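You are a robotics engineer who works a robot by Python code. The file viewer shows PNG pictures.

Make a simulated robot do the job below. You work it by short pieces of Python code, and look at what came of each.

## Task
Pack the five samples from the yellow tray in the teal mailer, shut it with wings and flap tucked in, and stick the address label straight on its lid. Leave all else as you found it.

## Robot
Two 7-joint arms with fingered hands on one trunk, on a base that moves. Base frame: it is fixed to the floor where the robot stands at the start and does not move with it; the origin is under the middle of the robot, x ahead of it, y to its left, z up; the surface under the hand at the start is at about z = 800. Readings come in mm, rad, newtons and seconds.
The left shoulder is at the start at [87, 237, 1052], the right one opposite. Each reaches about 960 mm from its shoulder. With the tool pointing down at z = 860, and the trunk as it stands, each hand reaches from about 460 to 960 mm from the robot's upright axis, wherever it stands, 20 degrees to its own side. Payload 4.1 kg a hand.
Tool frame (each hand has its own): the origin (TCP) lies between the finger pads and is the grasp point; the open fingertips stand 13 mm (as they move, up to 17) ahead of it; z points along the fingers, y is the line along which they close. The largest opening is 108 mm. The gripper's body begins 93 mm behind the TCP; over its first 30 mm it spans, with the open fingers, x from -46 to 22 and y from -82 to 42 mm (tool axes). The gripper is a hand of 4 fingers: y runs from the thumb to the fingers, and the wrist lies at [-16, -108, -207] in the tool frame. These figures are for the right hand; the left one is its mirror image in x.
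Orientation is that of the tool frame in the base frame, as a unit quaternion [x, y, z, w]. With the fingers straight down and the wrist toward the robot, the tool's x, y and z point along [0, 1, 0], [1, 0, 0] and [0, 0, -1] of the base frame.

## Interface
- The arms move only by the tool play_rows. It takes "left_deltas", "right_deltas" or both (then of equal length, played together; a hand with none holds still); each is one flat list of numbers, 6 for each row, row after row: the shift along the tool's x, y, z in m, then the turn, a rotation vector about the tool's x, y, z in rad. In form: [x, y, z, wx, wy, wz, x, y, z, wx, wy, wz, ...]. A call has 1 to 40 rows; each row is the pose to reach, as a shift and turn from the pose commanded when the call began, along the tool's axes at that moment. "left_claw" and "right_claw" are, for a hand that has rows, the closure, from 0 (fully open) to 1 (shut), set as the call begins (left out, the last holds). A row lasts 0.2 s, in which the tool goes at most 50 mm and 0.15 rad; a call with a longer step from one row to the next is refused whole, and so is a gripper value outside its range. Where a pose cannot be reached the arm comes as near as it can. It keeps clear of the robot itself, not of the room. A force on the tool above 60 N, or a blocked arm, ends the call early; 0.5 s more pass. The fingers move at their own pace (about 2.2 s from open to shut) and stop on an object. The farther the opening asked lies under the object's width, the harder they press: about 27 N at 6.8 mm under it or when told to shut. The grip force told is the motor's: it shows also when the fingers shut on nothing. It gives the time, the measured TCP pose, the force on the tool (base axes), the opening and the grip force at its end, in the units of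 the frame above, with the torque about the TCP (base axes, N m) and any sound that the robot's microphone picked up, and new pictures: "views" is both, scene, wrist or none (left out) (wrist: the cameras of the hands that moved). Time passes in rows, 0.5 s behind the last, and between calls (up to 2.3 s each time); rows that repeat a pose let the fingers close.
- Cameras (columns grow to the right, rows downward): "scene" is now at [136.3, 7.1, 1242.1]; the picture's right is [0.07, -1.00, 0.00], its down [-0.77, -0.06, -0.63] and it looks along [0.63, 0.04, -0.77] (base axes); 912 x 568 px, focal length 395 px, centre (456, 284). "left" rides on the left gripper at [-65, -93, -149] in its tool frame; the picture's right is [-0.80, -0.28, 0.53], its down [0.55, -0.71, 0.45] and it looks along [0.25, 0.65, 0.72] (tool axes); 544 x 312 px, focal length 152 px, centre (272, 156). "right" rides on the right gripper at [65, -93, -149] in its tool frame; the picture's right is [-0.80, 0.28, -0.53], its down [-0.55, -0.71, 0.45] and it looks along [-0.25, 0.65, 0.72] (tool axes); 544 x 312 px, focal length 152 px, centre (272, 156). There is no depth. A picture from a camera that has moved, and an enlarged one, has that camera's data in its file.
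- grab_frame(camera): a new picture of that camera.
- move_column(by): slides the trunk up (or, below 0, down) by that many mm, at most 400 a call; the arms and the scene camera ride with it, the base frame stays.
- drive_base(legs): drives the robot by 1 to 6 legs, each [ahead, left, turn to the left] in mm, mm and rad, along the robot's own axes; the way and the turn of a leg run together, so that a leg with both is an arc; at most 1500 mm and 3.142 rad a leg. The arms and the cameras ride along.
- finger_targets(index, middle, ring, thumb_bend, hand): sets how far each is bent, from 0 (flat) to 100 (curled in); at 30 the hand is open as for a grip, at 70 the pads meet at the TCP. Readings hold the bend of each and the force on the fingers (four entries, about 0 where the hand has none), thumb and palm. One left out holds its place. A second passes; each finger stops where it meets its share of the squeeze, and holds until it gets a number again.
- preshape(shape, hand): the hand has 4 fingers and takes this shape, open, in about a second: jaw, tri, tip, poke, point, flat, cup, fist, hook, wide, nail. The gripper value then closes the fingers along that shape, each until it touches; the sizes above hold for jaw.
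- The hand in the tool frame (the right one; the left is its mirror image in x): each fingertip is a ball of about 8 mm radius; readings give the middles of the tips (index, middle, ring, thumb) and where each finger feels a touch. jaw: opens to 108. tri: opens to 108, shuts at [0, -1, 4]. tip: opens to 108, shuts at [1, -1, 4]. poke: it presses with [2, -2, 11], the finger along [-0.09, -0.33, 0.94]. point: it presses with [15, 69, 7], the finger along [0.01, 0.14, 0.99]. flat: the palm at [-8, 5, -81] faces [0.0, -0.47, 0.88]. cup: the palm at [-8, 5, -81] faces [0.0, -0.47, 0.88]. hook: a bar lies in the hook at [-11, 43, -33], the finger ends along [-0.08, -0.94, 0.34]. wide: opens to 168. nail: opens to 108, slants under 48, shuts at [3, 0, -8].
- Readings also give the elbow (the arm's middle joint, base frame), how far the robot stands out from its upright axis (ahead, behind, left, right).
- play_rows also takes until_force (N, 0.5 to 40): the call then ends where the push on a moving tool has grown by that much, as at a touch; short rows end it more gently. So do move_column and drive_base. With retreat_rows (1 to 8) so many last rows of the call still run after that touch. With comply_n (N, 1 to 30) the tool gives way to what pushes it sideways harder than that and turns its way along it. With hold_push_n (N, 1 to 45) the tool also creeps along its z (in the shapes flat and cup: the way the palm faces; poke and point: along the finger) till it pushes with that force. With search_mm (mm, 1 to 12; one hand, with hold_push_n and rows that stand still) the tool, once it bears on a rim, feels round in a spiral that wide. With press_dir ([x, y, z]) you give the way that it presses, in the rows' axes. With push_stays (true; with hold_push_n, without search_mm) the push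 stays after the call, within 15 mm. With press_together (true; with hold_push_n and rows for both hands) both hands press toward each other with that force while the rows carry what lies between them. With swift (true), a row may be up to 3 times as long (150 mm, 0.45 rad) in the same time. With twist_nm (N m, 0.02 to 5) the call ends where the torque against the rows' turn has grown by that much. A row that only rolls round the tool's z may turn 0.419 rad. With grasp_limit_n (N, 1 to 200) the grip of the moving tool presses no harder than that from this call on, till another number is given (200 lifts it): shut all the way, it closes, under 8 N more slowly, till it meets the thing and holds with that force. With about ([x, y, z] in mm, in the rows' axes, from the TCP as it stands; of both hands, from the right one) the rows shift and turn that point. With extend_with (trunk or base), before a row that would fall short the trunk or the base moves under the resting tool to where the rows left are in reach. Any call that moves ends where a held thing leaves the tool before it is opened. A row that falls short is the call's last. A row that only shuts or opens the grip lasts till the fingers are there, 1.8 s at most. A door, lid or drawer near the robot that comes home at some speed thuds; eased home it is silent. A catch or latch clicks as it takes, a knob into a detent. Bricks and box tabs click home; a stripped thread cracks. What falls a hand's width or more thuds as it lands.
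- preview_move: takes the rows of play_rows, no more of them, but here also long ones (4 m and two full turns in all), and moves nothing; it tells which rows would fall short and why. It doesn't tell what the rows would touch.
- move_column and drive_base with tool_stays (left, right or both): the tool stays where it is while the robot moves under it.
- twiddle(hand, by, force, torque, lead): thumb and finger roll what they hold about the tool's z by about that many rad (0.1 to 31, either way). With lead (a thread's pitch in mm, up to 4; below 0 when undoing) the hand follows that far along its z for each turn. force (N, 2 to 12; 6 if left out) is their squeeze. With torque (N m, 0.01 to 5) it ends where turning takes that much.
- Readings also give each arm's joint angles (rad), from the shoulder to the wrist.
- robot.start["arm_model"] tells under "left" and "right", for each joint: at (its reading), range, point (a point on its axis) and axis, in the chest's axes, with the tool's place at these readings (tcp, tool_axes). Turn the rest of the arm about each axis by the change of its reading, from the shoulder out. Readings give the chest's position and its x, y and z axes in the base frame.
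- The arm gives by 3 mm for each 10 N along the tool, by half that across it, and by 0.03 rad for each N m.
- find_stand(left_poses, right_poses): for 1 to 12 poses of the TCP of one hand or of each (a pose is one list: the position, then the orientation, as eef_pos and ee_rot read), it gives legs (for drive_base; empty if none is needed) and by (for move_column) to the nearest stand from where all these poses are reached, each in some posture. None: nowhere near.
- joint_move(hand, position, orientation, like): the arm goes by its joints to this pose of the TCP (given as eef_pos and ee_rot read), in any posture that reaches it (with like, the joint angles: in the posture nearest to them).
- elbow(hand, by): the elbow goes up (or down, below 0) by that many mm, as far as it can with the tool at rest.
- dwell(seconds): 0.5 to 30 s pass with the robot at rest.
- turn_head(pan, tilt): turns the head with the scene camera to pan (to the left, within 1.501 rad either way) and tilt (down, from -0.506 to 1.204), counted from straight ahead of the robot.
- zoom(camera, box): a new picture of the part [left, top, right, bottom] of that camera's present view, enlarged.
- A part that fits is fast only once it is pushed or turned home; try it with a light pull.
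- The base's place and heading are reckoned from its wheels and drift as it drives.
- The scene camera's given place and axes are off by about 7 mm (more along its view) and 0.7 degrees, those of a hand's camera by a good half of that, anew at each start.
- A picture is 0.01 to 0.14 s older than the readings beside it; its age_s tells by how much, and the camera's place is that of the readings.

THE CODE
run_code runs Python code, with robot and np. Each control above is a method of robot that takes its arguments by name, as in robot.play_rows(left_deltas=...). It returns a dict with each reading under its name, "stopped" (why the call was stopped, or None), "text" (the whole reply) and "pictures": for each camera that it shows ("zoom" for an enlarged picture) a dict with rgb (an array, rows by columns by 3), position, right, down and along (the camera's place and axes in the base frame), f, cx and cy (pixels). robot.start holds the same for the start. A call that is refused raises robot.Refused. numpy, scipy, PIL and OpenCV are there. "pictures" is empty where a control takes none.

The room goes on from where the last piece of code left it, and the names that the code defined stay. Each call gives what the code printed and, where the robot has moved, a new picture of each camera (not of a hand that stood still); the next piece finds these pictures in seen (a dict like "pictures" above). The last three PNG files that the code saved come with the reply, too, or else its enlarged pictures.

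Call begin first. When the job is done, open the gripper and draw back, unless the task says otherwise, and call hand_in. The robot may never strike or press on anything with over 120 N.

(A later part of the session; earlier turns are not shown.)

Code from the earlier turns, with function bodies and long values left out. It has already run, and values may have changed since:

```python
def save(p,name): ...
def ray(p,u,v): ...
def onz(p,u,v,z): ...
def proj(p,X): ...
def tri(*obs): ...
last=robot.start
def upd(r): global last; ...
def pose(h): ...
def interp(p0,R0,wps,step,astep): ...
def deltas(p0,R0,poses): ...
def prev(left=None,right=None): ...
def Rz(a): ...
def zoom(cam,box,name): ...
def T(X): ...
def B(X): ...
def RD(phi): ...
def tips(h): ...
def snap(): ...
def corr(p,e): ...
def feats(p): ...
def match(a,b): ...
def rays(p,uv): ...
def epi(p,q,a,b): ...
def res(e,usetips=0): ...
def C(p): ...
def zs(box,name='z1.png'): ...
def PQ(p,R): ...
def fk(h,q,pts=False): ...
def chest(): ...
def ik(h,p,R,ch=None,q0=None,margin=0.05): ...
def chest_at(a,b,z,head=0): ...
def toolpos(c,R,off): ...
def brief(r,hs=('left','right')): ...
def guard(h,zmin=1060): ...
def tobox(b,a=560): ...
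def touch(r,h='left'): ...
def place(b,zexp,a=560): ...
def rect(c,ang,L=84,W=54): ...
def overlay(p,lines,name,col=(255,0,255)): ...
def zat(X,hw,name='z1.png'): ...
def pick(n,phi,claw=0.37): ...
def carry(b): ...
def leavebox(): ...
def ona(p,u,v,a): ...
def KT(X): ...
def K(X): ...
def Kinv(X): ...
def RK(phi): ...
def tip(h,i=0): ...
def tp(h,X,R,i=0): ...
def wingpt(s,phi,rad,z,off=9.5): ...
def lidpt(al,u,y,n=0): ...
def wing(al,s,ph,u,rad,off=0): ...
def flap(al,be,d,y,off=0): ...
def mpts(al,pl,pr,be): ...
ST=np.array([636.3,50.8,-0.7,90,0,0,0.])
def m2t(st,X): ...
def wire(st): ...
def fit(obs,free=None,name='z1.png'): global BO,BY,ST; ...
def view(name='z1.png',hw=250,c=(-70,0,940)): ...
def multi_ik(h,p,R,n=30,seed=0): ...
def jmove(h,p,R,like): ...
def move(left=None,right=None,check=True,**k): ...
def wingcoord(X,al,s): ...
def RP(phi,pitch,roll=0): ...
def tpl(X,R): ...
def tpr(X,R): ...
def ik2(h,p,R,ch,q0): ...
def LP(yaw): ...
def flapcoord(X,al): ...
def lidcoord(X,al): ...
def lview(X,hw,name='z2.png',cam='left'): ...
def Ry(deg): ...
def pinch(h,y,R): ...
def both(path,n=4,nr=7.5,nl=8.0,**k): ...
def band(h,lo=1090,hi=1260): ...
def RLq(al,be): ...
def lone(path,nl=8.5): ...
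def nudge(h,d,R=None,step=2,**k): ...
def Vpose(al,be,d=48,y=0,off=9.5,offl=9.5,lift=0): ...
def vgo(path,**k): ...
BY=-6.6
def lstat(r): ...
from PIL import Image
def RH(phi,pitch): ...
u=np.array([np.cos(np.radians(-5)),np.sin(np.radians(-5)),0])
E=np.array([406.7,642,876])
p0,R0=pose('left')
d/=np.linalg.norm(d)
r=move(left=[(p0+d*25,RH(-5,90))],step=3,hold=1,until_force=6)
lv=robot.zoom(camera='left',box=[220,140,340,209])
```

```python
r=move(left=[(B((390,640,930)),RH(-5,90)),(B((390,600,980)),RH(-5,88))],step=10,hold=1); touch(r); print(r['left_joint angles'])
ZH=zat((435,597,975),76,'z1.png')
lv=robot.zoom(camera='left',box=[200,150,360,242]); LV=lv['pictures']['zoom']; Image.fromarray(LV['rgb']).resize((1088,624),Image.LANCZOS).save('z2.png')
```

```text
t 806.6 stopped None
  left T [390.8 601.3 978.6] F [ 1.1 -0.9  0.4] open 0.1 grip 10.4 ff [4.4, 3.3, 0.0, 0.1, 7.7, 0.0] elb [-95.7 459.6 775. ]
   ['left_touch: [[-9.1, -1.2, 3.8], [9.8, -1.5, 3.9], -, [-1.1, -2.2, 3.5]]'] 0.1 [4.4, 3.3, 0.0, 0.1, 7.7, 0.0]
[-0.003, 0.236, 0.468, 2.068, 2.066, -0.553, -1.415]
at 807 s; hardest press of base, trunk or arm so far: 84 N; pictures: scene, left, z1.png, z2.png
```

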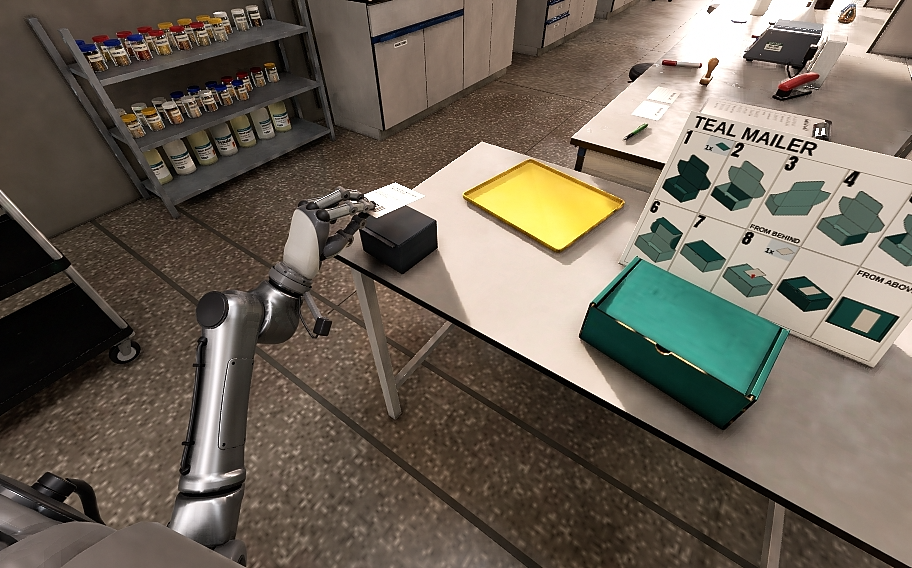

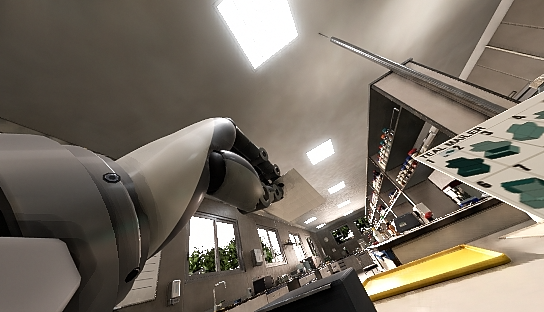

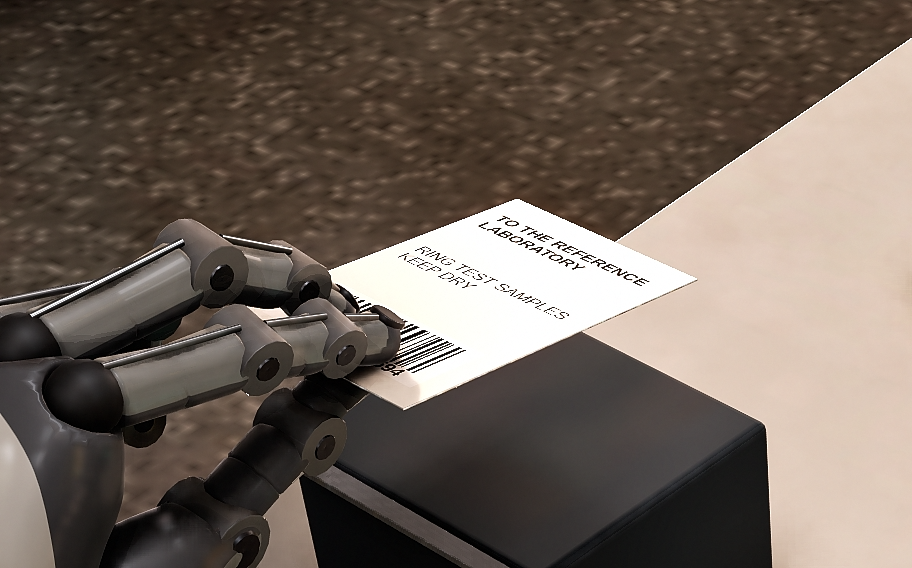

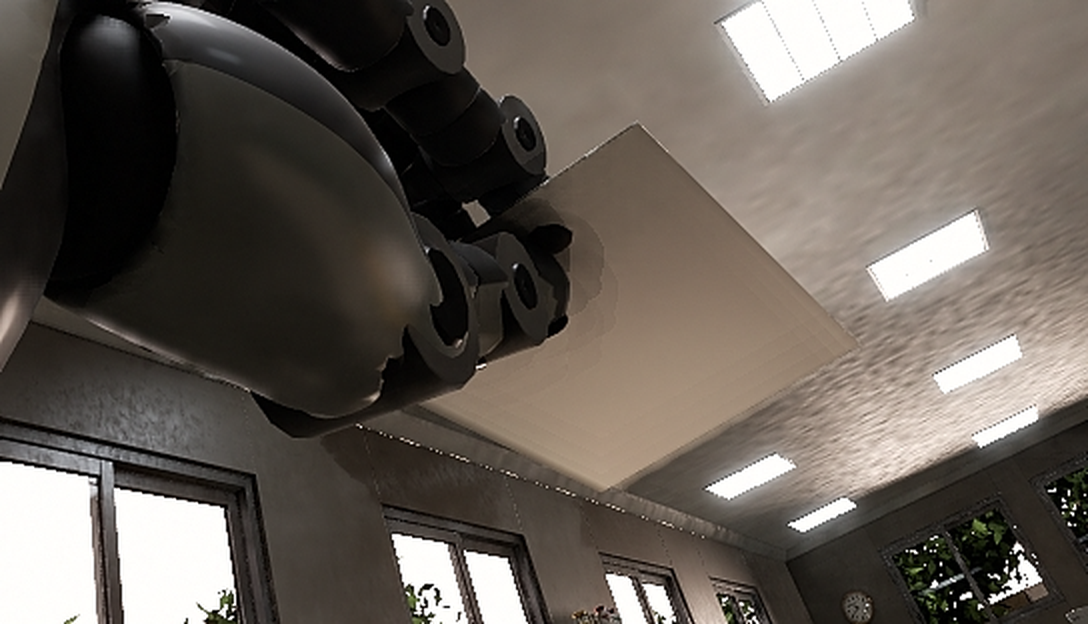

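```python
p,R=pose('left')
for n,a,b in [('farL',(518,199),(603,491)),('farR',(697,280),(860,346)),('nearR',(405,409),(637,123))]:
    X,e=tri((ZH,*a),(LV,b[0]/2,b[1]/2)); print(n,R.inv().apply(X-p),e)
np.set_printoptions(precision=2,suppress=True)
print('chest',T(chest()[0]), last['right_joint angles'], T(pose('right')[0]), last['right_fingertips'])
ql=np.array(last['left_joint angles']); qr=np.array(last['right_joint angles'])
for (a,b,hd) in [(-99,104,0.25),(-99,104,0.0),(-80,0,0.0),(-80,104,-0.2),(-60,-50,0.0),(-80,50,-0.2)]:
    ch=chest_at(a,b,1144,hd)
    print((a,b,hd))
    print('  L',ik2('left',K((-112,-19,935)),RH(BY,66),ch,ql))
    for phi in (60,90):
        print('  R',phi,ik2('right',K((-30,-20,905)),RK(phi),ch,qr))
```

```text
farL [ 36.6 -12.1 102.7] [0.2, 0.2]
farR [-37.7 -11.  103.1] [0.5, 0.5]
nearR [-37.5   0.5  -9.3] [0.0, 0.0]
chest [-101.97  103.58 1143.5 ] [0.248, 1.611, 0.199, 1.679, 2.101, -1.503, -0.684] [ 518.48 -300.09 1081.  ] [[12.7, 103.1, -25.3], [-10.2, -8.2, -56.0], [-26.2, -11.0, -68.1], [11.2, 34.8, -29.0]]
(-99, 104, 0.25)
  L (array([ 0.32, -0.03, -0.87,  1.67, -1.28, -0.58,  1.36]), np.float64(0.056652102366766745), np.float64(0.3524798654902369), array([ 52.35, 344.7 , 788.  ]))
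  R 60 (array([ 1.11,  1.15, -1.18,  2.  ,  1.12, -0.9 ,  0.58]), np.float64(0.0011168846433834627), np.float64(0.49792416291340147), array([ 358.47, -321.  , 1128.69]))
  R 90 (array([ 1.13,  1.1 , -1.08,  1.81,  1.66, -0.93, -0.28]), np.float64(0.00048578466957325525), np.float64(0.6815057490316196), array([ 367.79, -306.82, 1129.05]))
(-99, 104, 0.0)
  L (array([ 0.57,  0.46, -0.94,  2.21,  2.31,  1.19, -1.95]), np.float64(0.6371300572964624), np.float64(0.28051294007318717), array([200.18, 469.52, 861.55]))
  R 60 (array([ 1.31,  0.79, -1.3 ,  1.77,  1.2 , -0.88,  0.47]), np.float64(0.0010253944648372616), np.float64(0.72518268928631), array([ 330.34, -303.21, 1128.85]))
  R 90 (array([ 1.33,  0.73, -1.19,  1.55,  1.73, -0.97, -0.41]), np.float64(0.0003768948251933501), np.float64(0.9443543834374282), array([ 340.24, -281.93, 1129.12]))
(-80, 0, 0.0)
  L (array([-0.12, -0.26, -0.37,  2.17, -0.23, -0.33, -0.09]), np.float64(0.012864876635366033), np.float64(0.11948139611190184), array([-25.44, 128.62, 776.8 ]))
  R 60 (array([ 1.39,  0.6 , -1.36,  1.71,  1.1 , -0.91,  0.66]), np.float64(0.001105352550379731), np.float64(0.7830697861665272), array([ 377.9 , -331.27, 1128.84]))
  R 90 (array([ 1.39,  0.56, -1.25,  1.52,  1.62, -0.92, -0.22]), np.float64(0.0004988814685362503), np.float64(0.9388765350894022), array([ 381.3 , -317.19, 1129.15]))
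(-80, 104, -0.2)
  L (array([-0.18, -0.35, -0.34,  2.03, -1.1 , -0.19,  0.65]), np.float64(0.022065764083761437), np.float64(0.03602029548095392), array([-21.71, 193.21, 787.71]))
  R 60 (array([ 1.41,  0.54, -1.34,  1.63,  1.26, -0.87,  0.39]), np.float64(0.0009553699822934027), np.float64(0.8584316874897935), array([ 312.74, -289.95, 1128.97]))
  R 90 (array([ 1.42,  0.46, -1.22,  1.39,  1.77, -1.  , -0.5 ]), np.float64(0.0003343680343793102), np.float64(0.8437180622377483), array([ 322.76, -262.96, 1129.16]))
(-60, -50, 0.0)
  L (array([-0.15, -0.09, -0.35,  2.24, -0.27, -0.34,  0.11]), np.float64(0.04502546138694521), np.float64(0.25105200177622056), array([-19.06, 144.24, 763.97]))
  R 60 (array([ 1.42,  0.5 , -1.38,  1.69,  1.05, -0.94,  0.76]), np.float64(0.0011334197022303282), np.float64(0.800031053516522), array([ 405.75, -343.31, 1128.85]))
  R 90 (array([ 1.42,  0.48, -1.28,  1.52,  1.55, -0.9 , -0.11]), np.float64(0.0005828435413180556), np.float64(0.8567373479007496), array([ 407.06, -334.25, 1129.15]))
(-80, 50, -0.2)
  L (array([-0.19, -0.29, -0.31,  2.17, -0.63, -0.26,  0.24]), np.float64(0.0188317287484231), np.float64(0.09467990190012138), array([-24.3 , 162.09, 780.47]))
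  R 60 (array([ 1.44,  0.42, -1.35,  1.57,  1.22, -0.88,  0.45]), np.float64(0.0009812902026735285), np.float64(0.8058387655462023), array([ 327.55, -301.25, 1128.97]))
  R 90 (array([ 1.45,  0.36, -1.23,  1.32,  1.74, -0.98, -0.44]), np.float64(0.0003587250409761981), np.float64(0.7370772264402987), array([ 333.89, -275.38, 1129.17]))
at 807 s; hardest press of base, trunk or arm so far: 84 N; pictures: none, as the robot has not moved
```

```python
np.set_printoptions(precision=1,suppress=True)
p,R=pose('left')
for n,a,b in [('ip',(323,447),(523,286)),('mcp',(246,548),(455,305))]:
    X,e=tri((ZH,*a),(LV,b[0]/2,b[1]/2)); print(n,R.inv().apply(X-p),e)
FAR=np.array([-0.5,-11.5,103.0])
def lab_pose(x,y,z,pitch=72,yaw=0):
    R=RH(BY+yaw,pitch); return K((x,y,z))-R.apply(FAR),R
Wp=[(B((420,450,1010)),RH(-12,82)),(B((460,280,1005)),RH(-14,76)),lab_pose(-20,-19.5,945)]
prev(left=Wp)
r=move(left=Wp[:1],step=25,astep=0.08); touch(r); print(r['left_joint angles'])
r=move(left=Wp[1:2],step=25,astep=0.08); touch(r); print(r['left_joint angles'])
r=upd(robot.turn_head(pan=-0.25,tilt=0.75))
```

```text
ip [-12.1 -18.7 -18.4] [0.7, 0.7]
mcp [-15.7 -33.4 -50.2] [1.5, 1.5]
every row is in reach
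left fingertips at the last pose, as now bent (base frame): [[501.0, -103.0, 991.0], [510.0, -87.0, 991.0], [455.0, -34.0, 1007.0], [501.0, -94.0, 980.0]]
t 808.5 stopped None
  left T [ 419.5  448.3 1012.6] F [ 0.7  0.5 -0.1] open 0.1 grip 9.8 ff [4.3, 3.3, 0.0, 0.0, 7.5, 0.0] elb [-108.6  636.8  887.5]
   ['left_touch: [[-9.3, -1.4, 4.0], [10.4, -1.1, 4.1], -, [-2.0, -1.7, 3.9]]'] 0.1 [4.3, 3.3, 0.0, 0.0, 7.5, 0.0]
[0.079, 0.833, -0.276, 2.342, 2.014, 0.33, -1.257]
t 810.5 stopped None
  left T [ 459.7  280.9 1003.3] F [-0.1  0.4 -0.5] open 0.1 grip 9.9 ff [4.3, 3.7, 0.0, 0.0, 8.0, 0.0] elb [ 32.4 617.2 887.7]
   ['left_touch: [[-8.7, 0.0, 3.8], [9.0, -1.0, 3.9], -, [-0.2, -2.0, 3.6]]'] 0.1 [4.3, 3.7, 0.0, 0.0, 8.0, 0.0]
[0.459, 0.719, -0.7, 2.354, 2.41, 0.689, -1.763]
at 812 s; hardest press of base, trunk or arm so far: 84 N; pictures: scene, left
```

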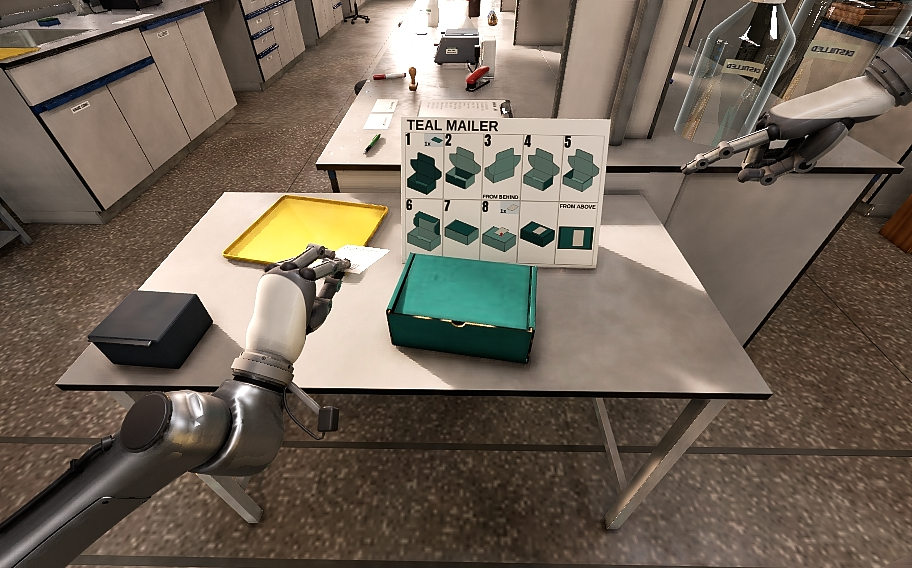

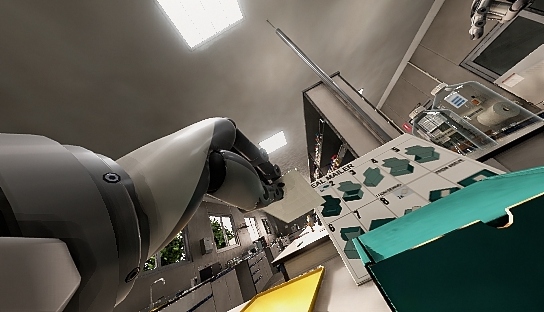

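```python
r=move(left=[lab_pose(-20,-19.5,950,77),lab_pose(-20,-19.5,928,77)],step=20,astep=0.08,hold=1); touch(r); print(r['left_joint angles'])
ZB=view('z1.png',95,(-77,0,880))
lv=robot.zoom(camera='left',box=[200,150,400,265]); LV=lv['pictures']['zoom']; Image.fromarray(LV['rgb']).resize((1088,624),Image.LANCZOS).save('z2.png')
```

```text
t 815.0 stopped None
  left T [496.6  84.1 962.5] F [-0.4  0.1  0.1] open 0.1 grip 9.7 ff [4.2, 3.4, 0.1, 0.0, 7.7, 0.0] elb [103.1 428.7 823.6]
   ['left_touch: [[-10.8, -0.8, 4.4], [10.8, -1.3, 2.9], -, [-1.0, -2.6, 4.5]]'] 0.1 [4.2, 3.4, 0.1, 0.0, 7.7, 0.0]
[0.517, 0.173, -0.953, 2.044, 2.07, 0.82, -1.911]
at 815 s; hardest press of base, trunk or arm so far: 84 N; pictures: scene, left, z1.png, z2.png
```

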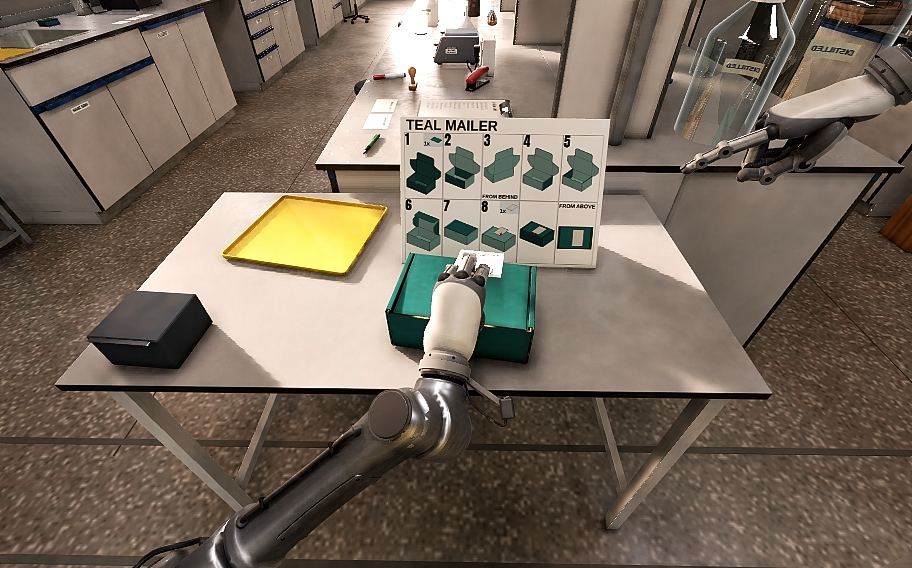

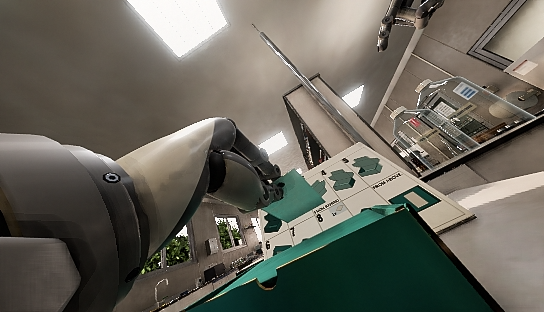

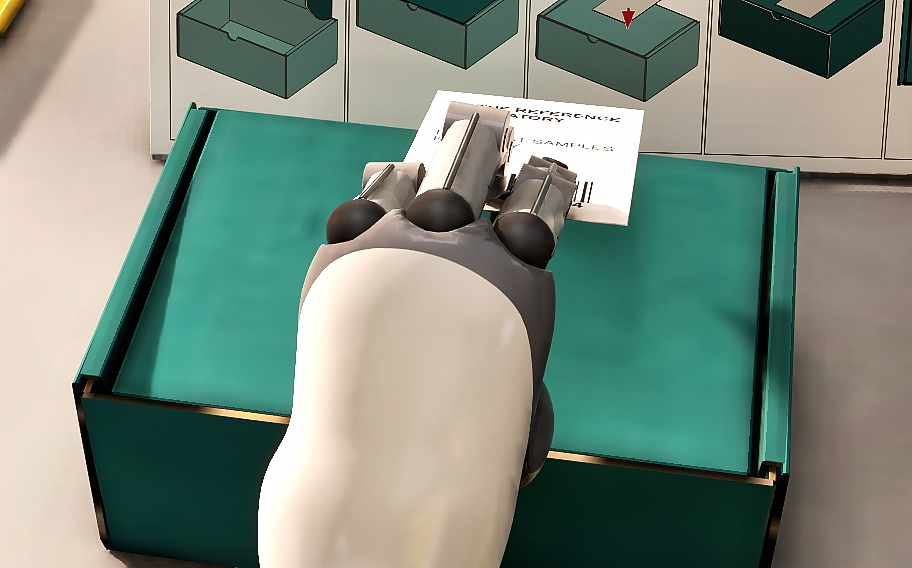

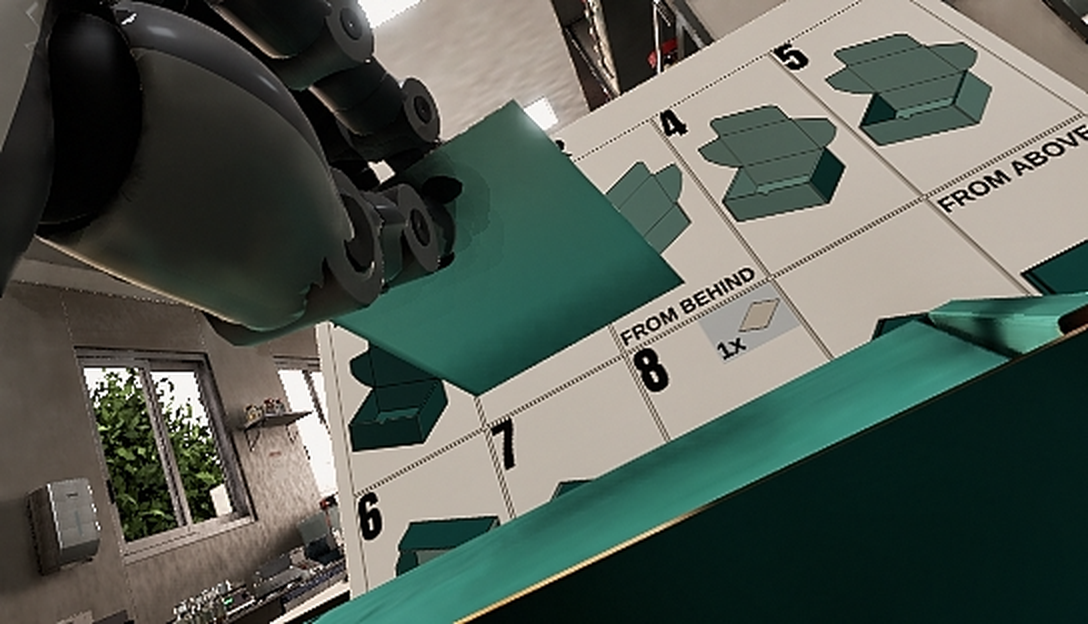

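```python
ST[3:]=[0,90,90,90]
fit([(ZB,dict(bFL=(106,549),tFL=(73,386),tFR=(790,473),tBL=(191,103),tBR=(797,168)))],name=None)
print('lid',[Kinv(onz(ZB,*uv,888)) for uv in [(217,110),(767,168),(747,475),(113,392)]])
p,R=pose('left')
for n,a,b in [('farL',(437,90),(479,395)),('farR',(644,109),(685,284)),('nearR',(627,226),(513,99))]:
    X,e=tri((ZB,*a),(LV,b[0]/2,b[1]/2)); print(n,Kinv(X),R.inv().apply(X-p),e)
r=upd(robot.preshape(shape='poke',hand='right')); print(r['right_fingertips'],r['right_bend'])
r=move(right=[(K((-30,-130,1050)),RK(85))],step=25); print(r['right_joint angles']); band('right')
```

```text
state a,b,yaw,lid,wL,wR,flap [621.3  85.2  -9.5   0.   90.   90.   90. ] res [-0.4 -0.3  0.3 -0.8  0.3 -0.4 -0.6  1.2  0.3  0.7]
lid [array([ -1.9, 108.3, 888. ]), array([  -2.5, -108.6,  888. ]), array([-159.6, -106.8,  888. ]), array([-157.6,  106. ,  888. ])]
farL [-25.2  16.  927.3] [ 39.1 -12.5 102.5] [0.3, 0.3]
farR [-24.9 -58.8 927.6] [-35.7 -11.4 103.9] [1.1, 1.1]
nearR [-132.4  -59.2  964.9] [-37.6   0.6  -9.4] [0.8, 0.8]
[[2.1, 3.3, 4.5], [-10.0, -4.3, -45.1], [-27.0, -8.0, -53.6], [6.5, 0.2, -40.5]] [69.0, 90.0, 91.0, 100.0]
t 819.5 stopped None
  right T [ 570.6  -38.1 1051.8] F [-0.3 -0.2  1. ] open 0.0 grip 0.1 ff [0.1, 0.0, 0.0, 0.0, 0.0, 0.1] elb [ 327.2 -353.5 1109.1]
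[0.897, 1.182, -0.368, 1.89, 1.721, -1.454, -0.227]
at 819 s; hardest press of base, trunk or arm so far: 84 N; pictures: scene, right
```

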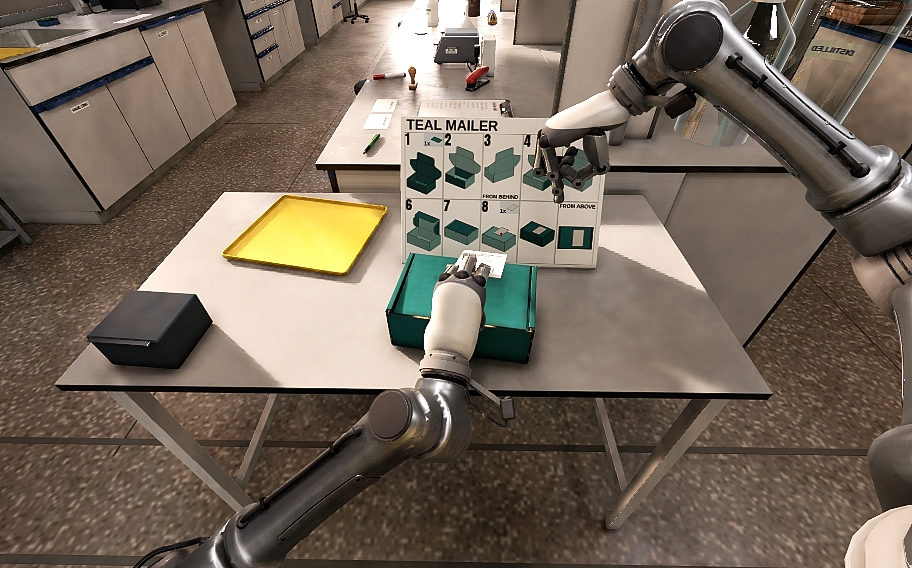

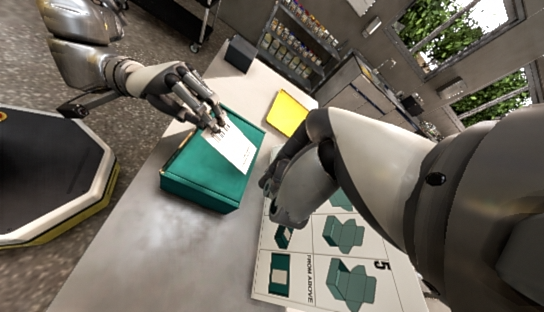

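```python
FAR=np.array([1.7,-12,103.2])
r=move(left=[lab_pose(-21,-19.5,896.5,77)],step=6,hold=1,until_force=3); touch(r)
PT=np.array(last['right_fingertips'][0])
def poke_at(x,y,z,phi=85): R=RK(phi); return K((x,y,z))-R.apply(PT),R
r=move(right=[poke_at(-32,-40,1000),poke_at(-32,-30,950)],step=20,hold=1); print(r['right_joint angles'])
ZB=view('z1.png',95,(-77,0,880))
rv=robot.zoom(camera='right',box=[110,70,330,196]); RV=rv['pictures']['zoom']; Image.fromarray(RV['rgb']).resize((1088,624),Image.LANCZOS).save('z2.png')
lv=robot.zoom(camera='left',box=[200,150,400,265]); LV=lv['pictures']['zoom']; Image.fromarray(LV['rgb']).resize((1088,624),Image.LANCZOS).save('z3.png')
```

```text
t 821.4 stopped None
  left T [501.5  86.2 930.8] F [-0.5 -0.2 -0.1] open 0.1 grip 9.9 ff [4.2, 3.3, 0.1, 0.0, 7.4, 0.1] elb [ 88.4 416.9 808.9]
   ['left_touch: [[-10.3, -1.3, 3.3], [10.7, -1.2, 3.5], -, [-1.2, -2.4, 4.4]]'] 0.1 [4.2, 3.3, 0.1, 0.0, 7.4, 0.1]
t 823.9 stopped None
  right T [588.   62.8 953.6] F [ 0.3 -0.6 -0.7] open 0.0 grip 0.0 ff [0.0, 0.0, 0.0, 0.0, 0.0, 0.1] elb [ 357.4 -291.5 1046.1]
[0.892, 0.953, -0.555, 1.859, 1.459, -1.325, -0.159]
at 824 s; hardest press of base, trunk or arm so far: 84 N; pictures: scene, right, left, z1.png, z2.png, z3.png
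```

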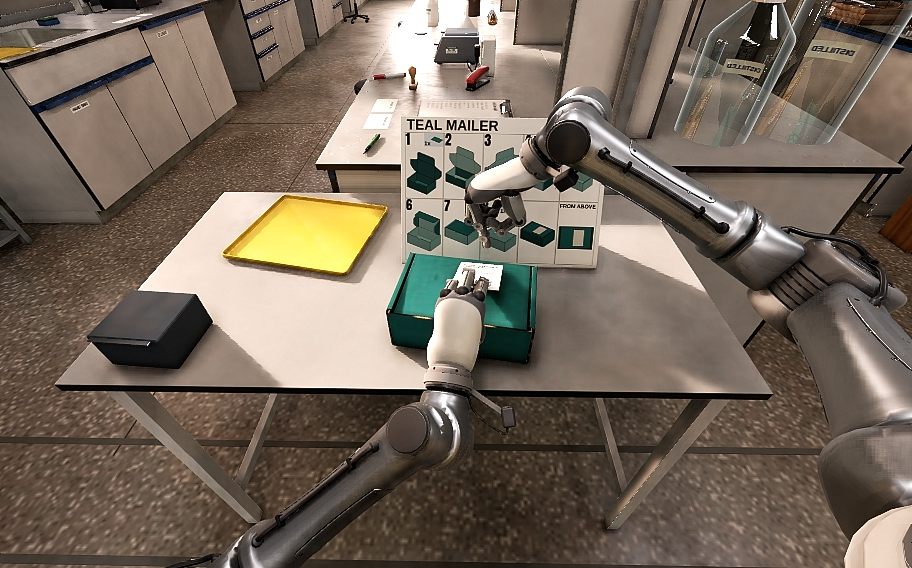

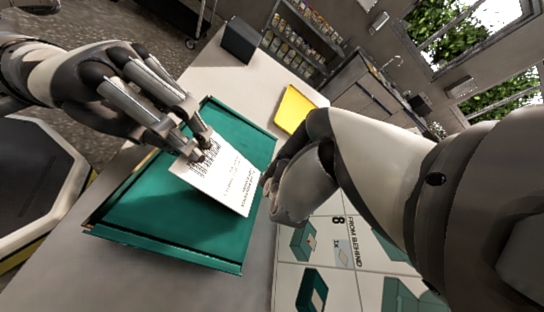

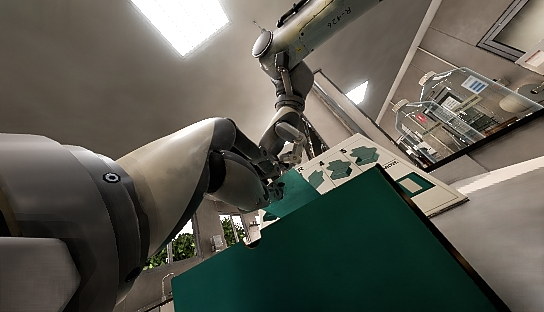

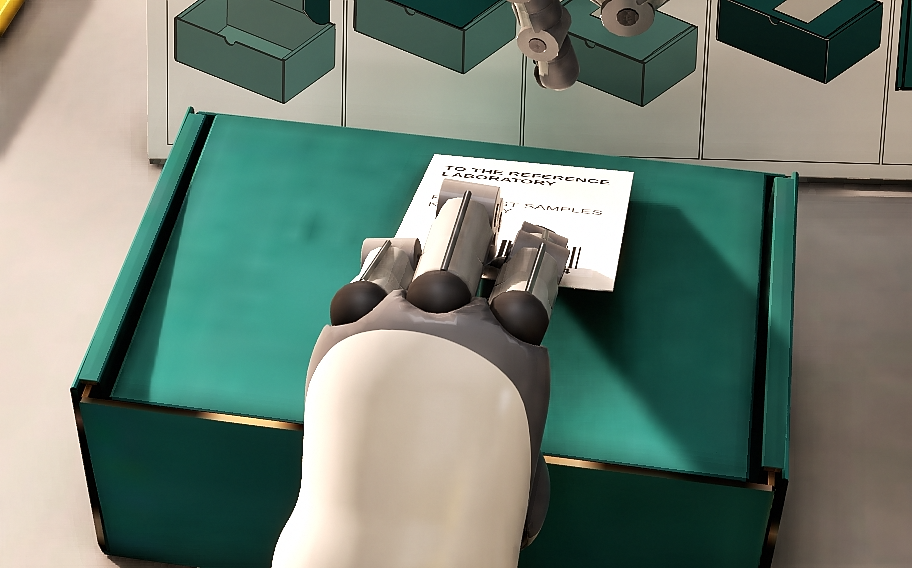

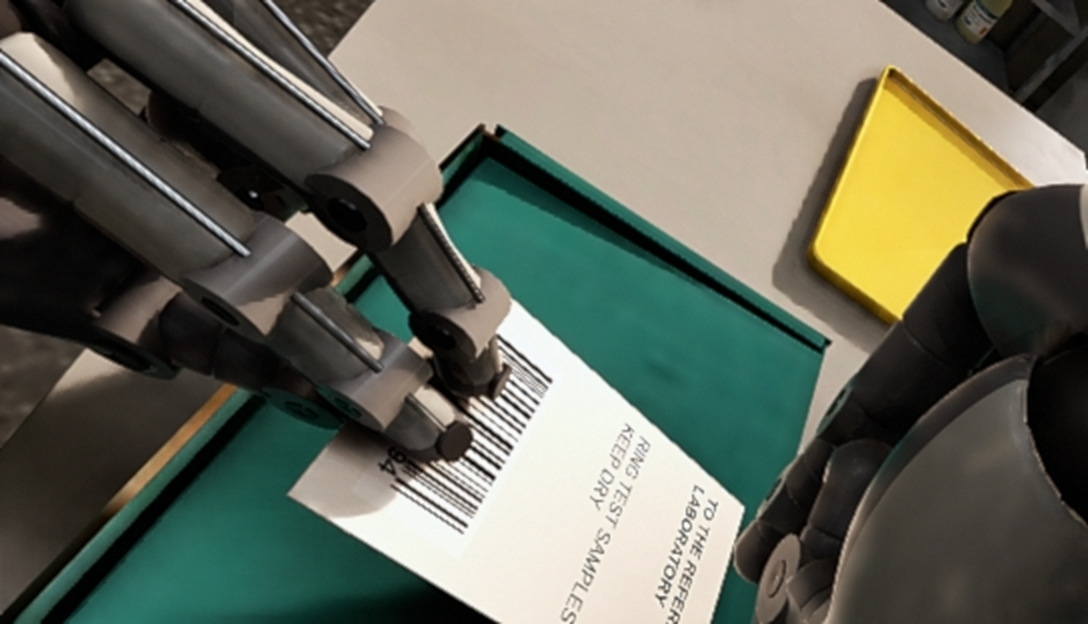

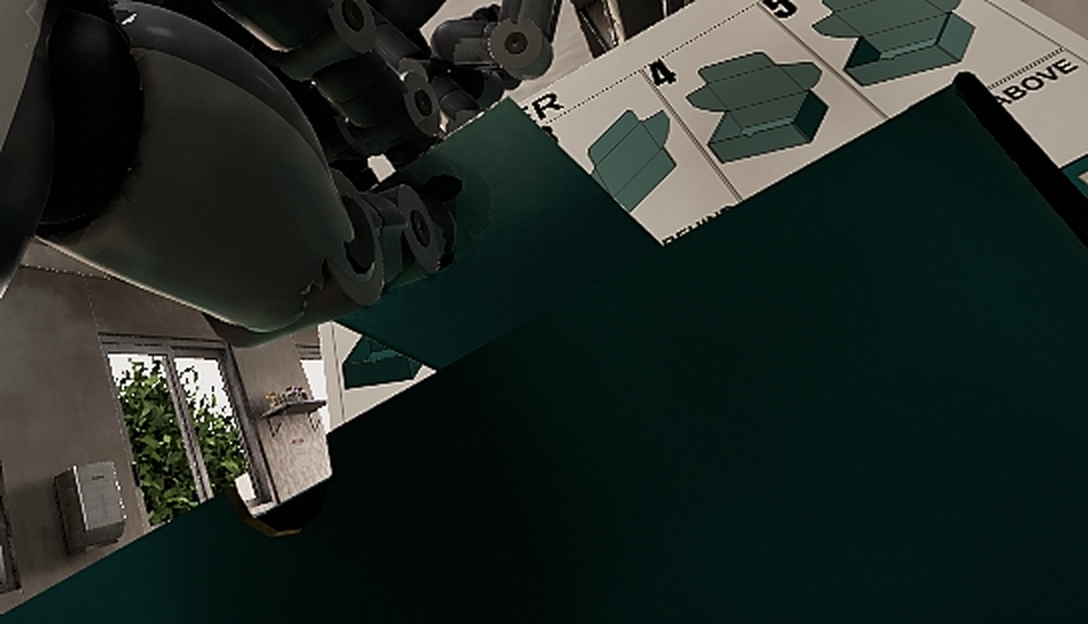

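```python
fit([(ZB,dict(bFL=(104,553),tFL=(71,390),tFR=(788,477),tBL=(189,107),tBR=(795,173)))],name=None)
p,R=pose('left'); print('far model',Kinv(p+R.apply(FAR)))
zf=Kinv(p+R.apply(FAR))[2]
print('far',Kinv(onz(ZB,433,153,zf)),Kinv(onz(ZB,633,172,zf)))
for n,a,b in [('farL',(433,153),(744,507)),('nearR',(613,291),(287,494))]:
    X,e=tri((ZB,*a),(RV,b[0]/2,b[1]/2)); print(n,Kinv(X),e)
print('right tip',tip('right',0))
band('right',1080,1200)
r=move(left=[lab_pose(-21,-19.5,887.5,77)],step=2,hold=1,until_force=2); touch(r)
p,R=pose('left'); print('far model',Kinv(p+R.apply(FAR)))
ZB=view('z1.png',95,(-77,0,880))
rv=robot.zoom(camera='right',box=[110,110,330,236]); RV=rv['pictures']['zoom']; Image.fromarray(RV['rgb']).resize((1088,624),Image.LANCZOS).save('z2.png')
```

```text
state a,b,yaw,lid,wL,wR,flap [621.8  85.3  -9.5   0.   90.   90.   90. ] res [-0.5 -0.3  0.3 -0.8  0.4 -0.3 -0.6  1.2  0.3  0.5]
far model [-20.8 -16.4 896.4]
far [-22.1  17.3 896.4] [-20.8 -58.7 896.4]
farL [-32.3  15.7 904.8] [0.2, 0.2]
nearR [-135.5  -56.9  942.4] [1.1, 1.1]
right tip [-32.1 -27.3 950.7]
elbow right 1046.1 -> [ 359.9 -319.  1148.8]
t 826.8 stopped None
  left T [501.9  83.1 924.1] F [0.7 0.1 0.1] open 0.1 grip 10.1 ff [3.8, 3.5, 0.1, 0.0, 7.4, 0.0] elb [ 85.2 415.8 807.3]
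   ['left_touch: [[-9.7, -0.7, 3.6], [7.9, -0.2, 4.0], -, [-0.6, -2.0, 3.3]]'] 0.1 [3.8, 3.5, 0.1, 0.0, 7.4, 0.0]
far model [-19.8 -20.1 889.6]
at 827 s; hardest press of base, trunk or arm so far: 84 N; pictures: scene, left, z1.png, z2.png
```

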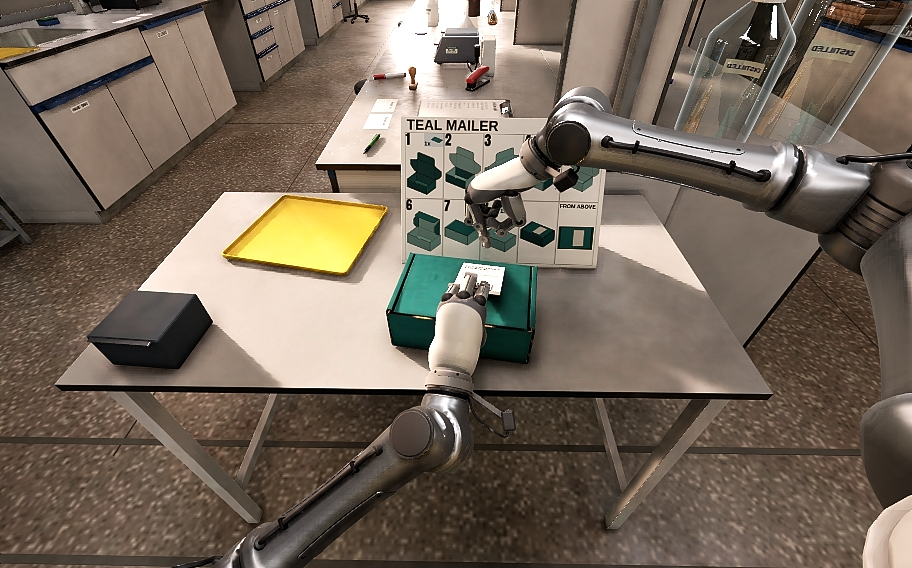

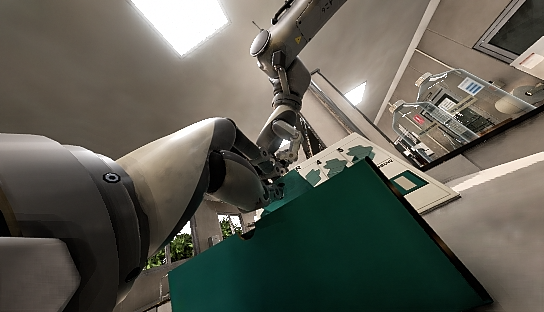

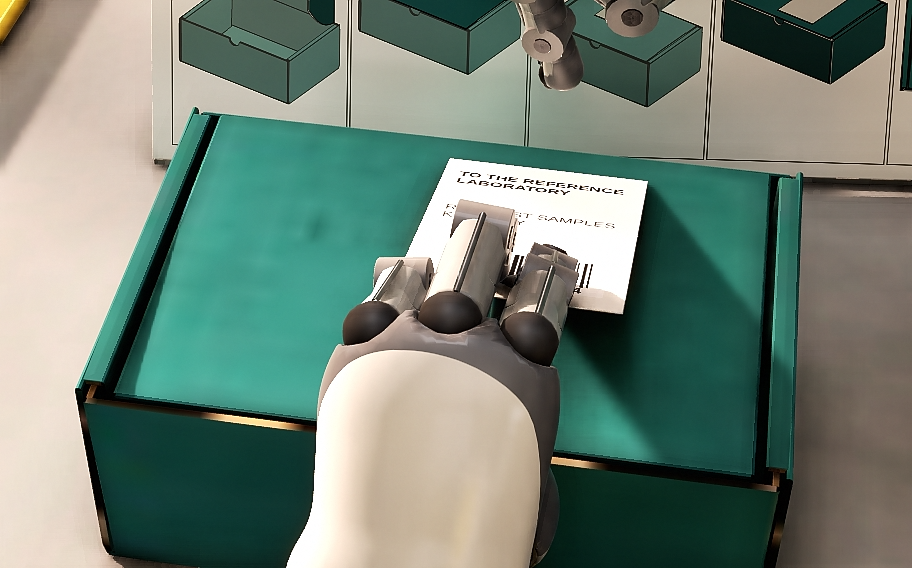

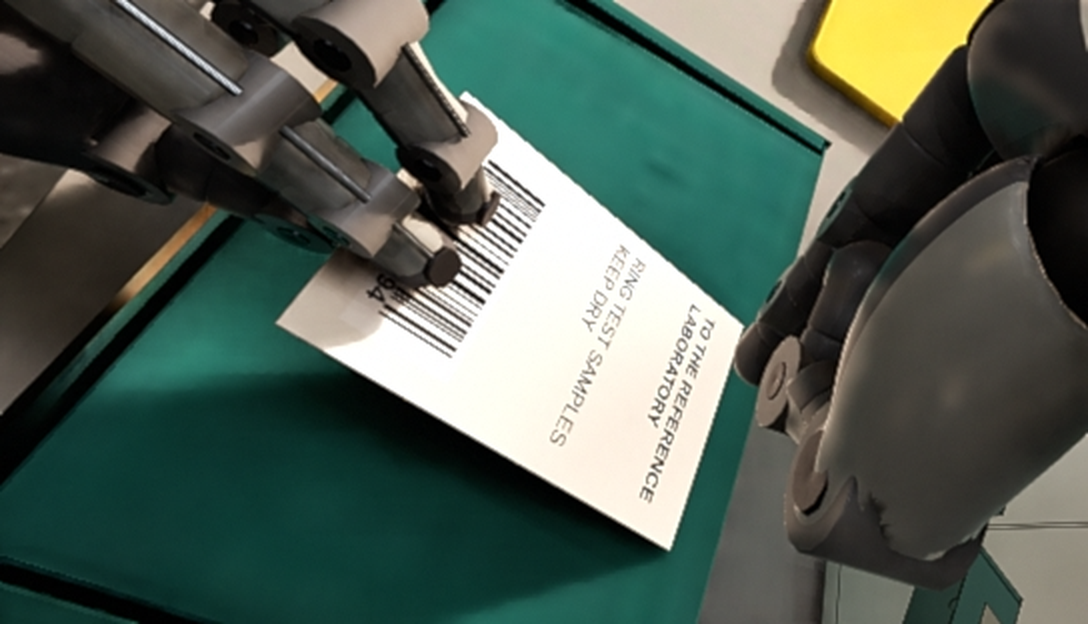

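```python
fit([(ZB,dict(bFL=(109,554),tFL=(76,391),tFR=(793,478),tBL=(194,108),tBR=(800,173)))],name=None)
a_,b_=Kinv(onz(ZB,449,158,888.5)),Kinv(onz(ZB,648,181,888.5)); print('far',a_,b_,np.degrees(np.arctan2(b_[0]-a_[0],a_[1]-b_[1])))
print('lid back',Kinv(onz(ZB,220,114,888)),Kinv(onz(ZB,771,174,888)))
print('nearR',Kinv(onz(ZB,623,314,926.5)))
r=move(right=[poke_at(-33,-23,912)],step=12,hold=1); print(tip('right',0))
r=move(right=[poke_at(-33,-23,896)],step=1.5,until_force=1.5); touch(r,'right'); touch(r,'left'); print(tip('right',0))
ZB=view('z1.png',95,(-77,0,880))
rv=robot.zoom(camera='right',box=[100,90,320,216]); RV=rv['pictures']['zoom']; Image.fromarray(RV['rgb']).resize((1088,624),Image.LANCZOS).save('z2.png')
```

```text
state a,b,yaw,lid,wL,wR,flap [621.6  85.2  -9.5   0.   90.   90.   90. ] res [-0.5 -0.4  0.3 -0.8  0.5 -0.3 -0.7  1.1  0.2  0.7]
far [-14.3  14.1 888.5] [-15.5 -62.8 888.5] -0.8660505599572593
lid back [ -1.5 108.2 888. ] [  -3. -109.  888.]
nearR [-129.4  -60.1  926.5]
t 828.3 stopped None
  right T [587.8  69.1 915. ] F [ 0.5 -0.2 -1.2] open 0.0 grip 0.0 ff [0.0, 0.0, 0.1, 0.0, 0.1, 0.1] elb [ 363.4 -311.6 1125.9]
[-33.2 -20.9 912.1]
t 830.1 stopped stopped in row 7 (right hand): the force on the tool changed by as much as was asked; the commanded pose now lies on the row's line, as far along as the tool got
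  right T [590.1  69.4 907.7] F [ 0.  -0.4 -0.4] open 0.0 grip 0.0 ff [0.2, 0.0, 0.0, 0.0, 0.0, 0.1] elb [ 360.5 -309.1 1122.4]
   [] 0.0 [0.2, 0.0, 0.0, 0.0, 0.0, 0.1]
   ['left_touch: [[-8.9, -0.8, 4.2], [9.7, -1.3, 3.6], -, [-1.1, -1.9, 2.7]]'] 0.1 [3.7, 3.4, 0.1, 0.0, 7.1, 0.0]
[-31.5 -21.1 904.7]
at 830 s; hardest press of base, trunk or arm so far: 84 N; pictures: scene, right, z1.png, z2.png
```

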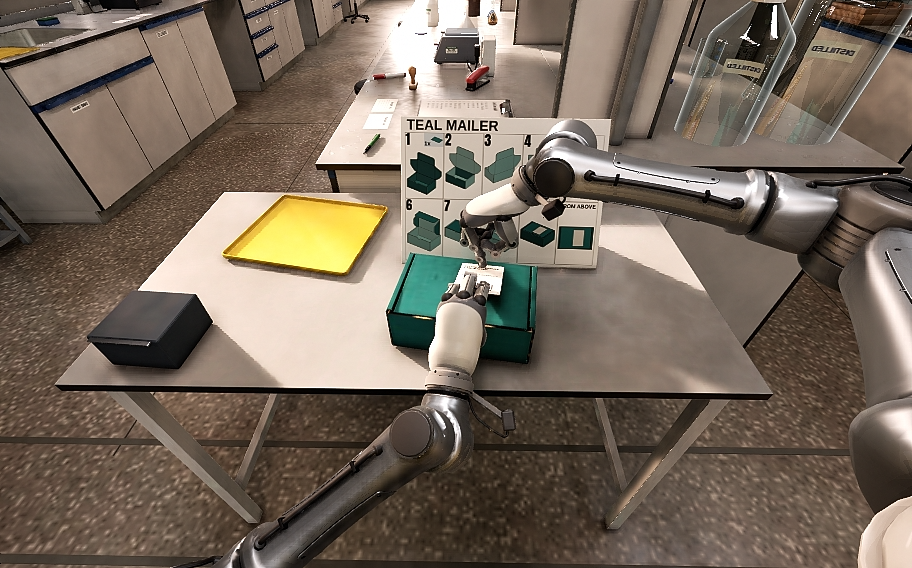

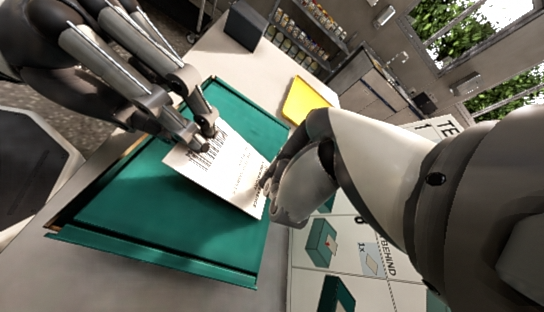

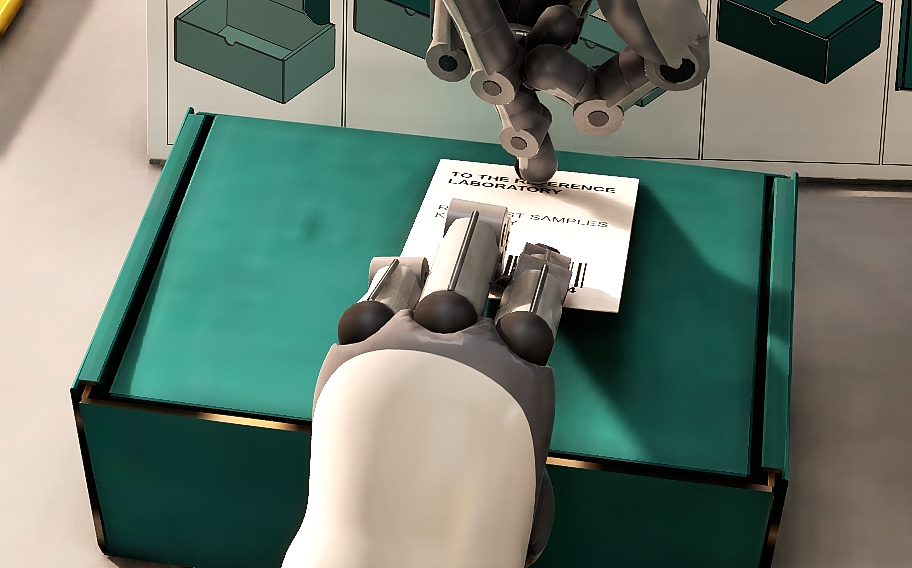

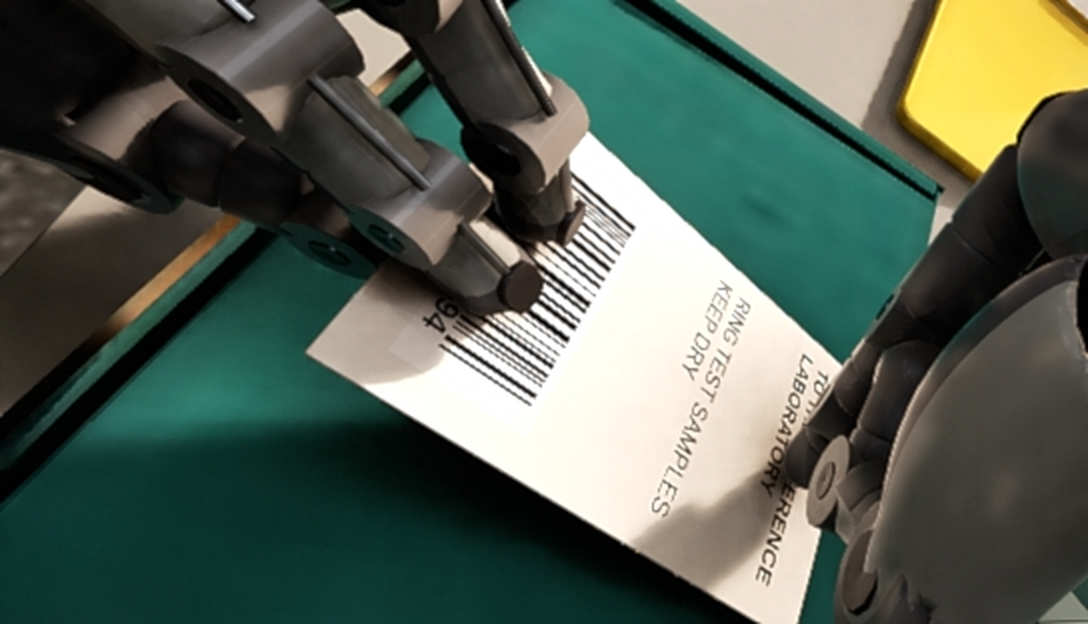

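```python
def labmeas(P,fl,fr,bl,br,z=888.5):
    a_,b_=Kinv(onz(P,*fl,z)),Kinv(onz(P,*fr,z)); c_,d_=Kinv(onz(P,*bl,z)),Kinv(onz(P,*br,z))
    print('margin',(c_[0]+d_[0])/2-(a_[0]+b_[0])/2,'y',(a_[1]+b_[1])/2-(c_[1]+d_[1])/2,'ang',np.degrees(np.arctan2(b_[0]-a_[0],a_[1]-b_[1])-np.arctan2(d_[0]-c_[0],c_[1]-d_[1])),'w',a_[1]-b_[1])
labmeas(ZB,(440,159),(639,178),(215,114),(766,174))
r=move(right=[poke_at(-34,-22,915)],step=4)
r=move(left=[lab_pose(-21,-19.5,893,77)],step=2,until_force=3); touch(r)
r=move(left=[lab_pose(-25.5,-18,893,77)],step=2,until_force=3); touch(r)
r=move(left=[lab_pose(-25.5,-18,888,77)],step=2,hold=1,until_force=3); touch(r)
p,R=pose('left'); print('far model',Kinv(p+R.apply(FAR)))
ZB=view('z1.png',95,(-77,0,880))
rv=robot.zoom(camera='right',box=[100,110,320,236]); RV=rv['pictures']['zoom']; Image.fromarray(RV['rgb']).resize((1088,624),Image.LANCZOS).save('z2.png')
```

```text
margin 11.71295964677646 y -22.349096246526024 ang 1.3027774033848245 w 76.69970072349672
t 831.2 stopped None
  right T [587.5  68.3 918.9] F [ 0.2 -1.4  0.8] open 0.0 grip 0.1 ff [0.0, 0.1, 0.0, 0.0, 0.0, 0.1] elb [ 360.2 -310.  1126. ]
t 832.3 stopped None
  left T [500.5  83.3 926.3] F [-0.4  0.7  1.1] open 0.1 grip 10.0 ff [4.1, 3.4, 0.0, 0.1, 7.4, 0.0] elb [ 88.3 415.8 806.6]
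   ['left_touch: [[-10.0, -0.9, 4.0], [8.6, -1.1, 3.6], -, [-0.9, -1.9, 3.5]]'] 0.1 [4.1, 3.4, 0.0, 0.1, 7.4, 0.0]
t 833.4 stopped None
  left T [497.1  85.5 928.2] F [-0.8 -0.5 -0.5] open 0.1 grip 9.8 ff [4.0, 3.4, 0.0, 0.0, 7.5, 0.1] elb [ 89.3 419.9 809.8]
   ['left_touch: [[-10.2, -1.3, 3.5], [9.0, -0.7, 4.4], -, [-0.8, -2.1, 3.9]]'] 0.1 [4.0, 3.4, 0.0, 0.0, 7.5, 0.1]
t 834.7 stopped None
  left T [497.   86.1 923.8] F [0.5 0.2 0.6] open 0.1 grip 9.7 ff [3.9, 3.2, 0.1, 0.1, 7.1, 0.0] elb [ 81.6 421.7 807.3]
   ['left_touch: [[-10.0, -1.2, 4.3], [9.2, -1.5, 4.2], -, [-1.0, -1.8, 3.4]]'] 0.1 [3.9, 3.2, 0.1, 0.1, 7.1, 0.0]
far model [-25.1 -18.1 889.2]
at 835 s; hardest press of base, trunk or arm so far: 84 N; pictures: scene, right, left, z1.png, z2.png
```

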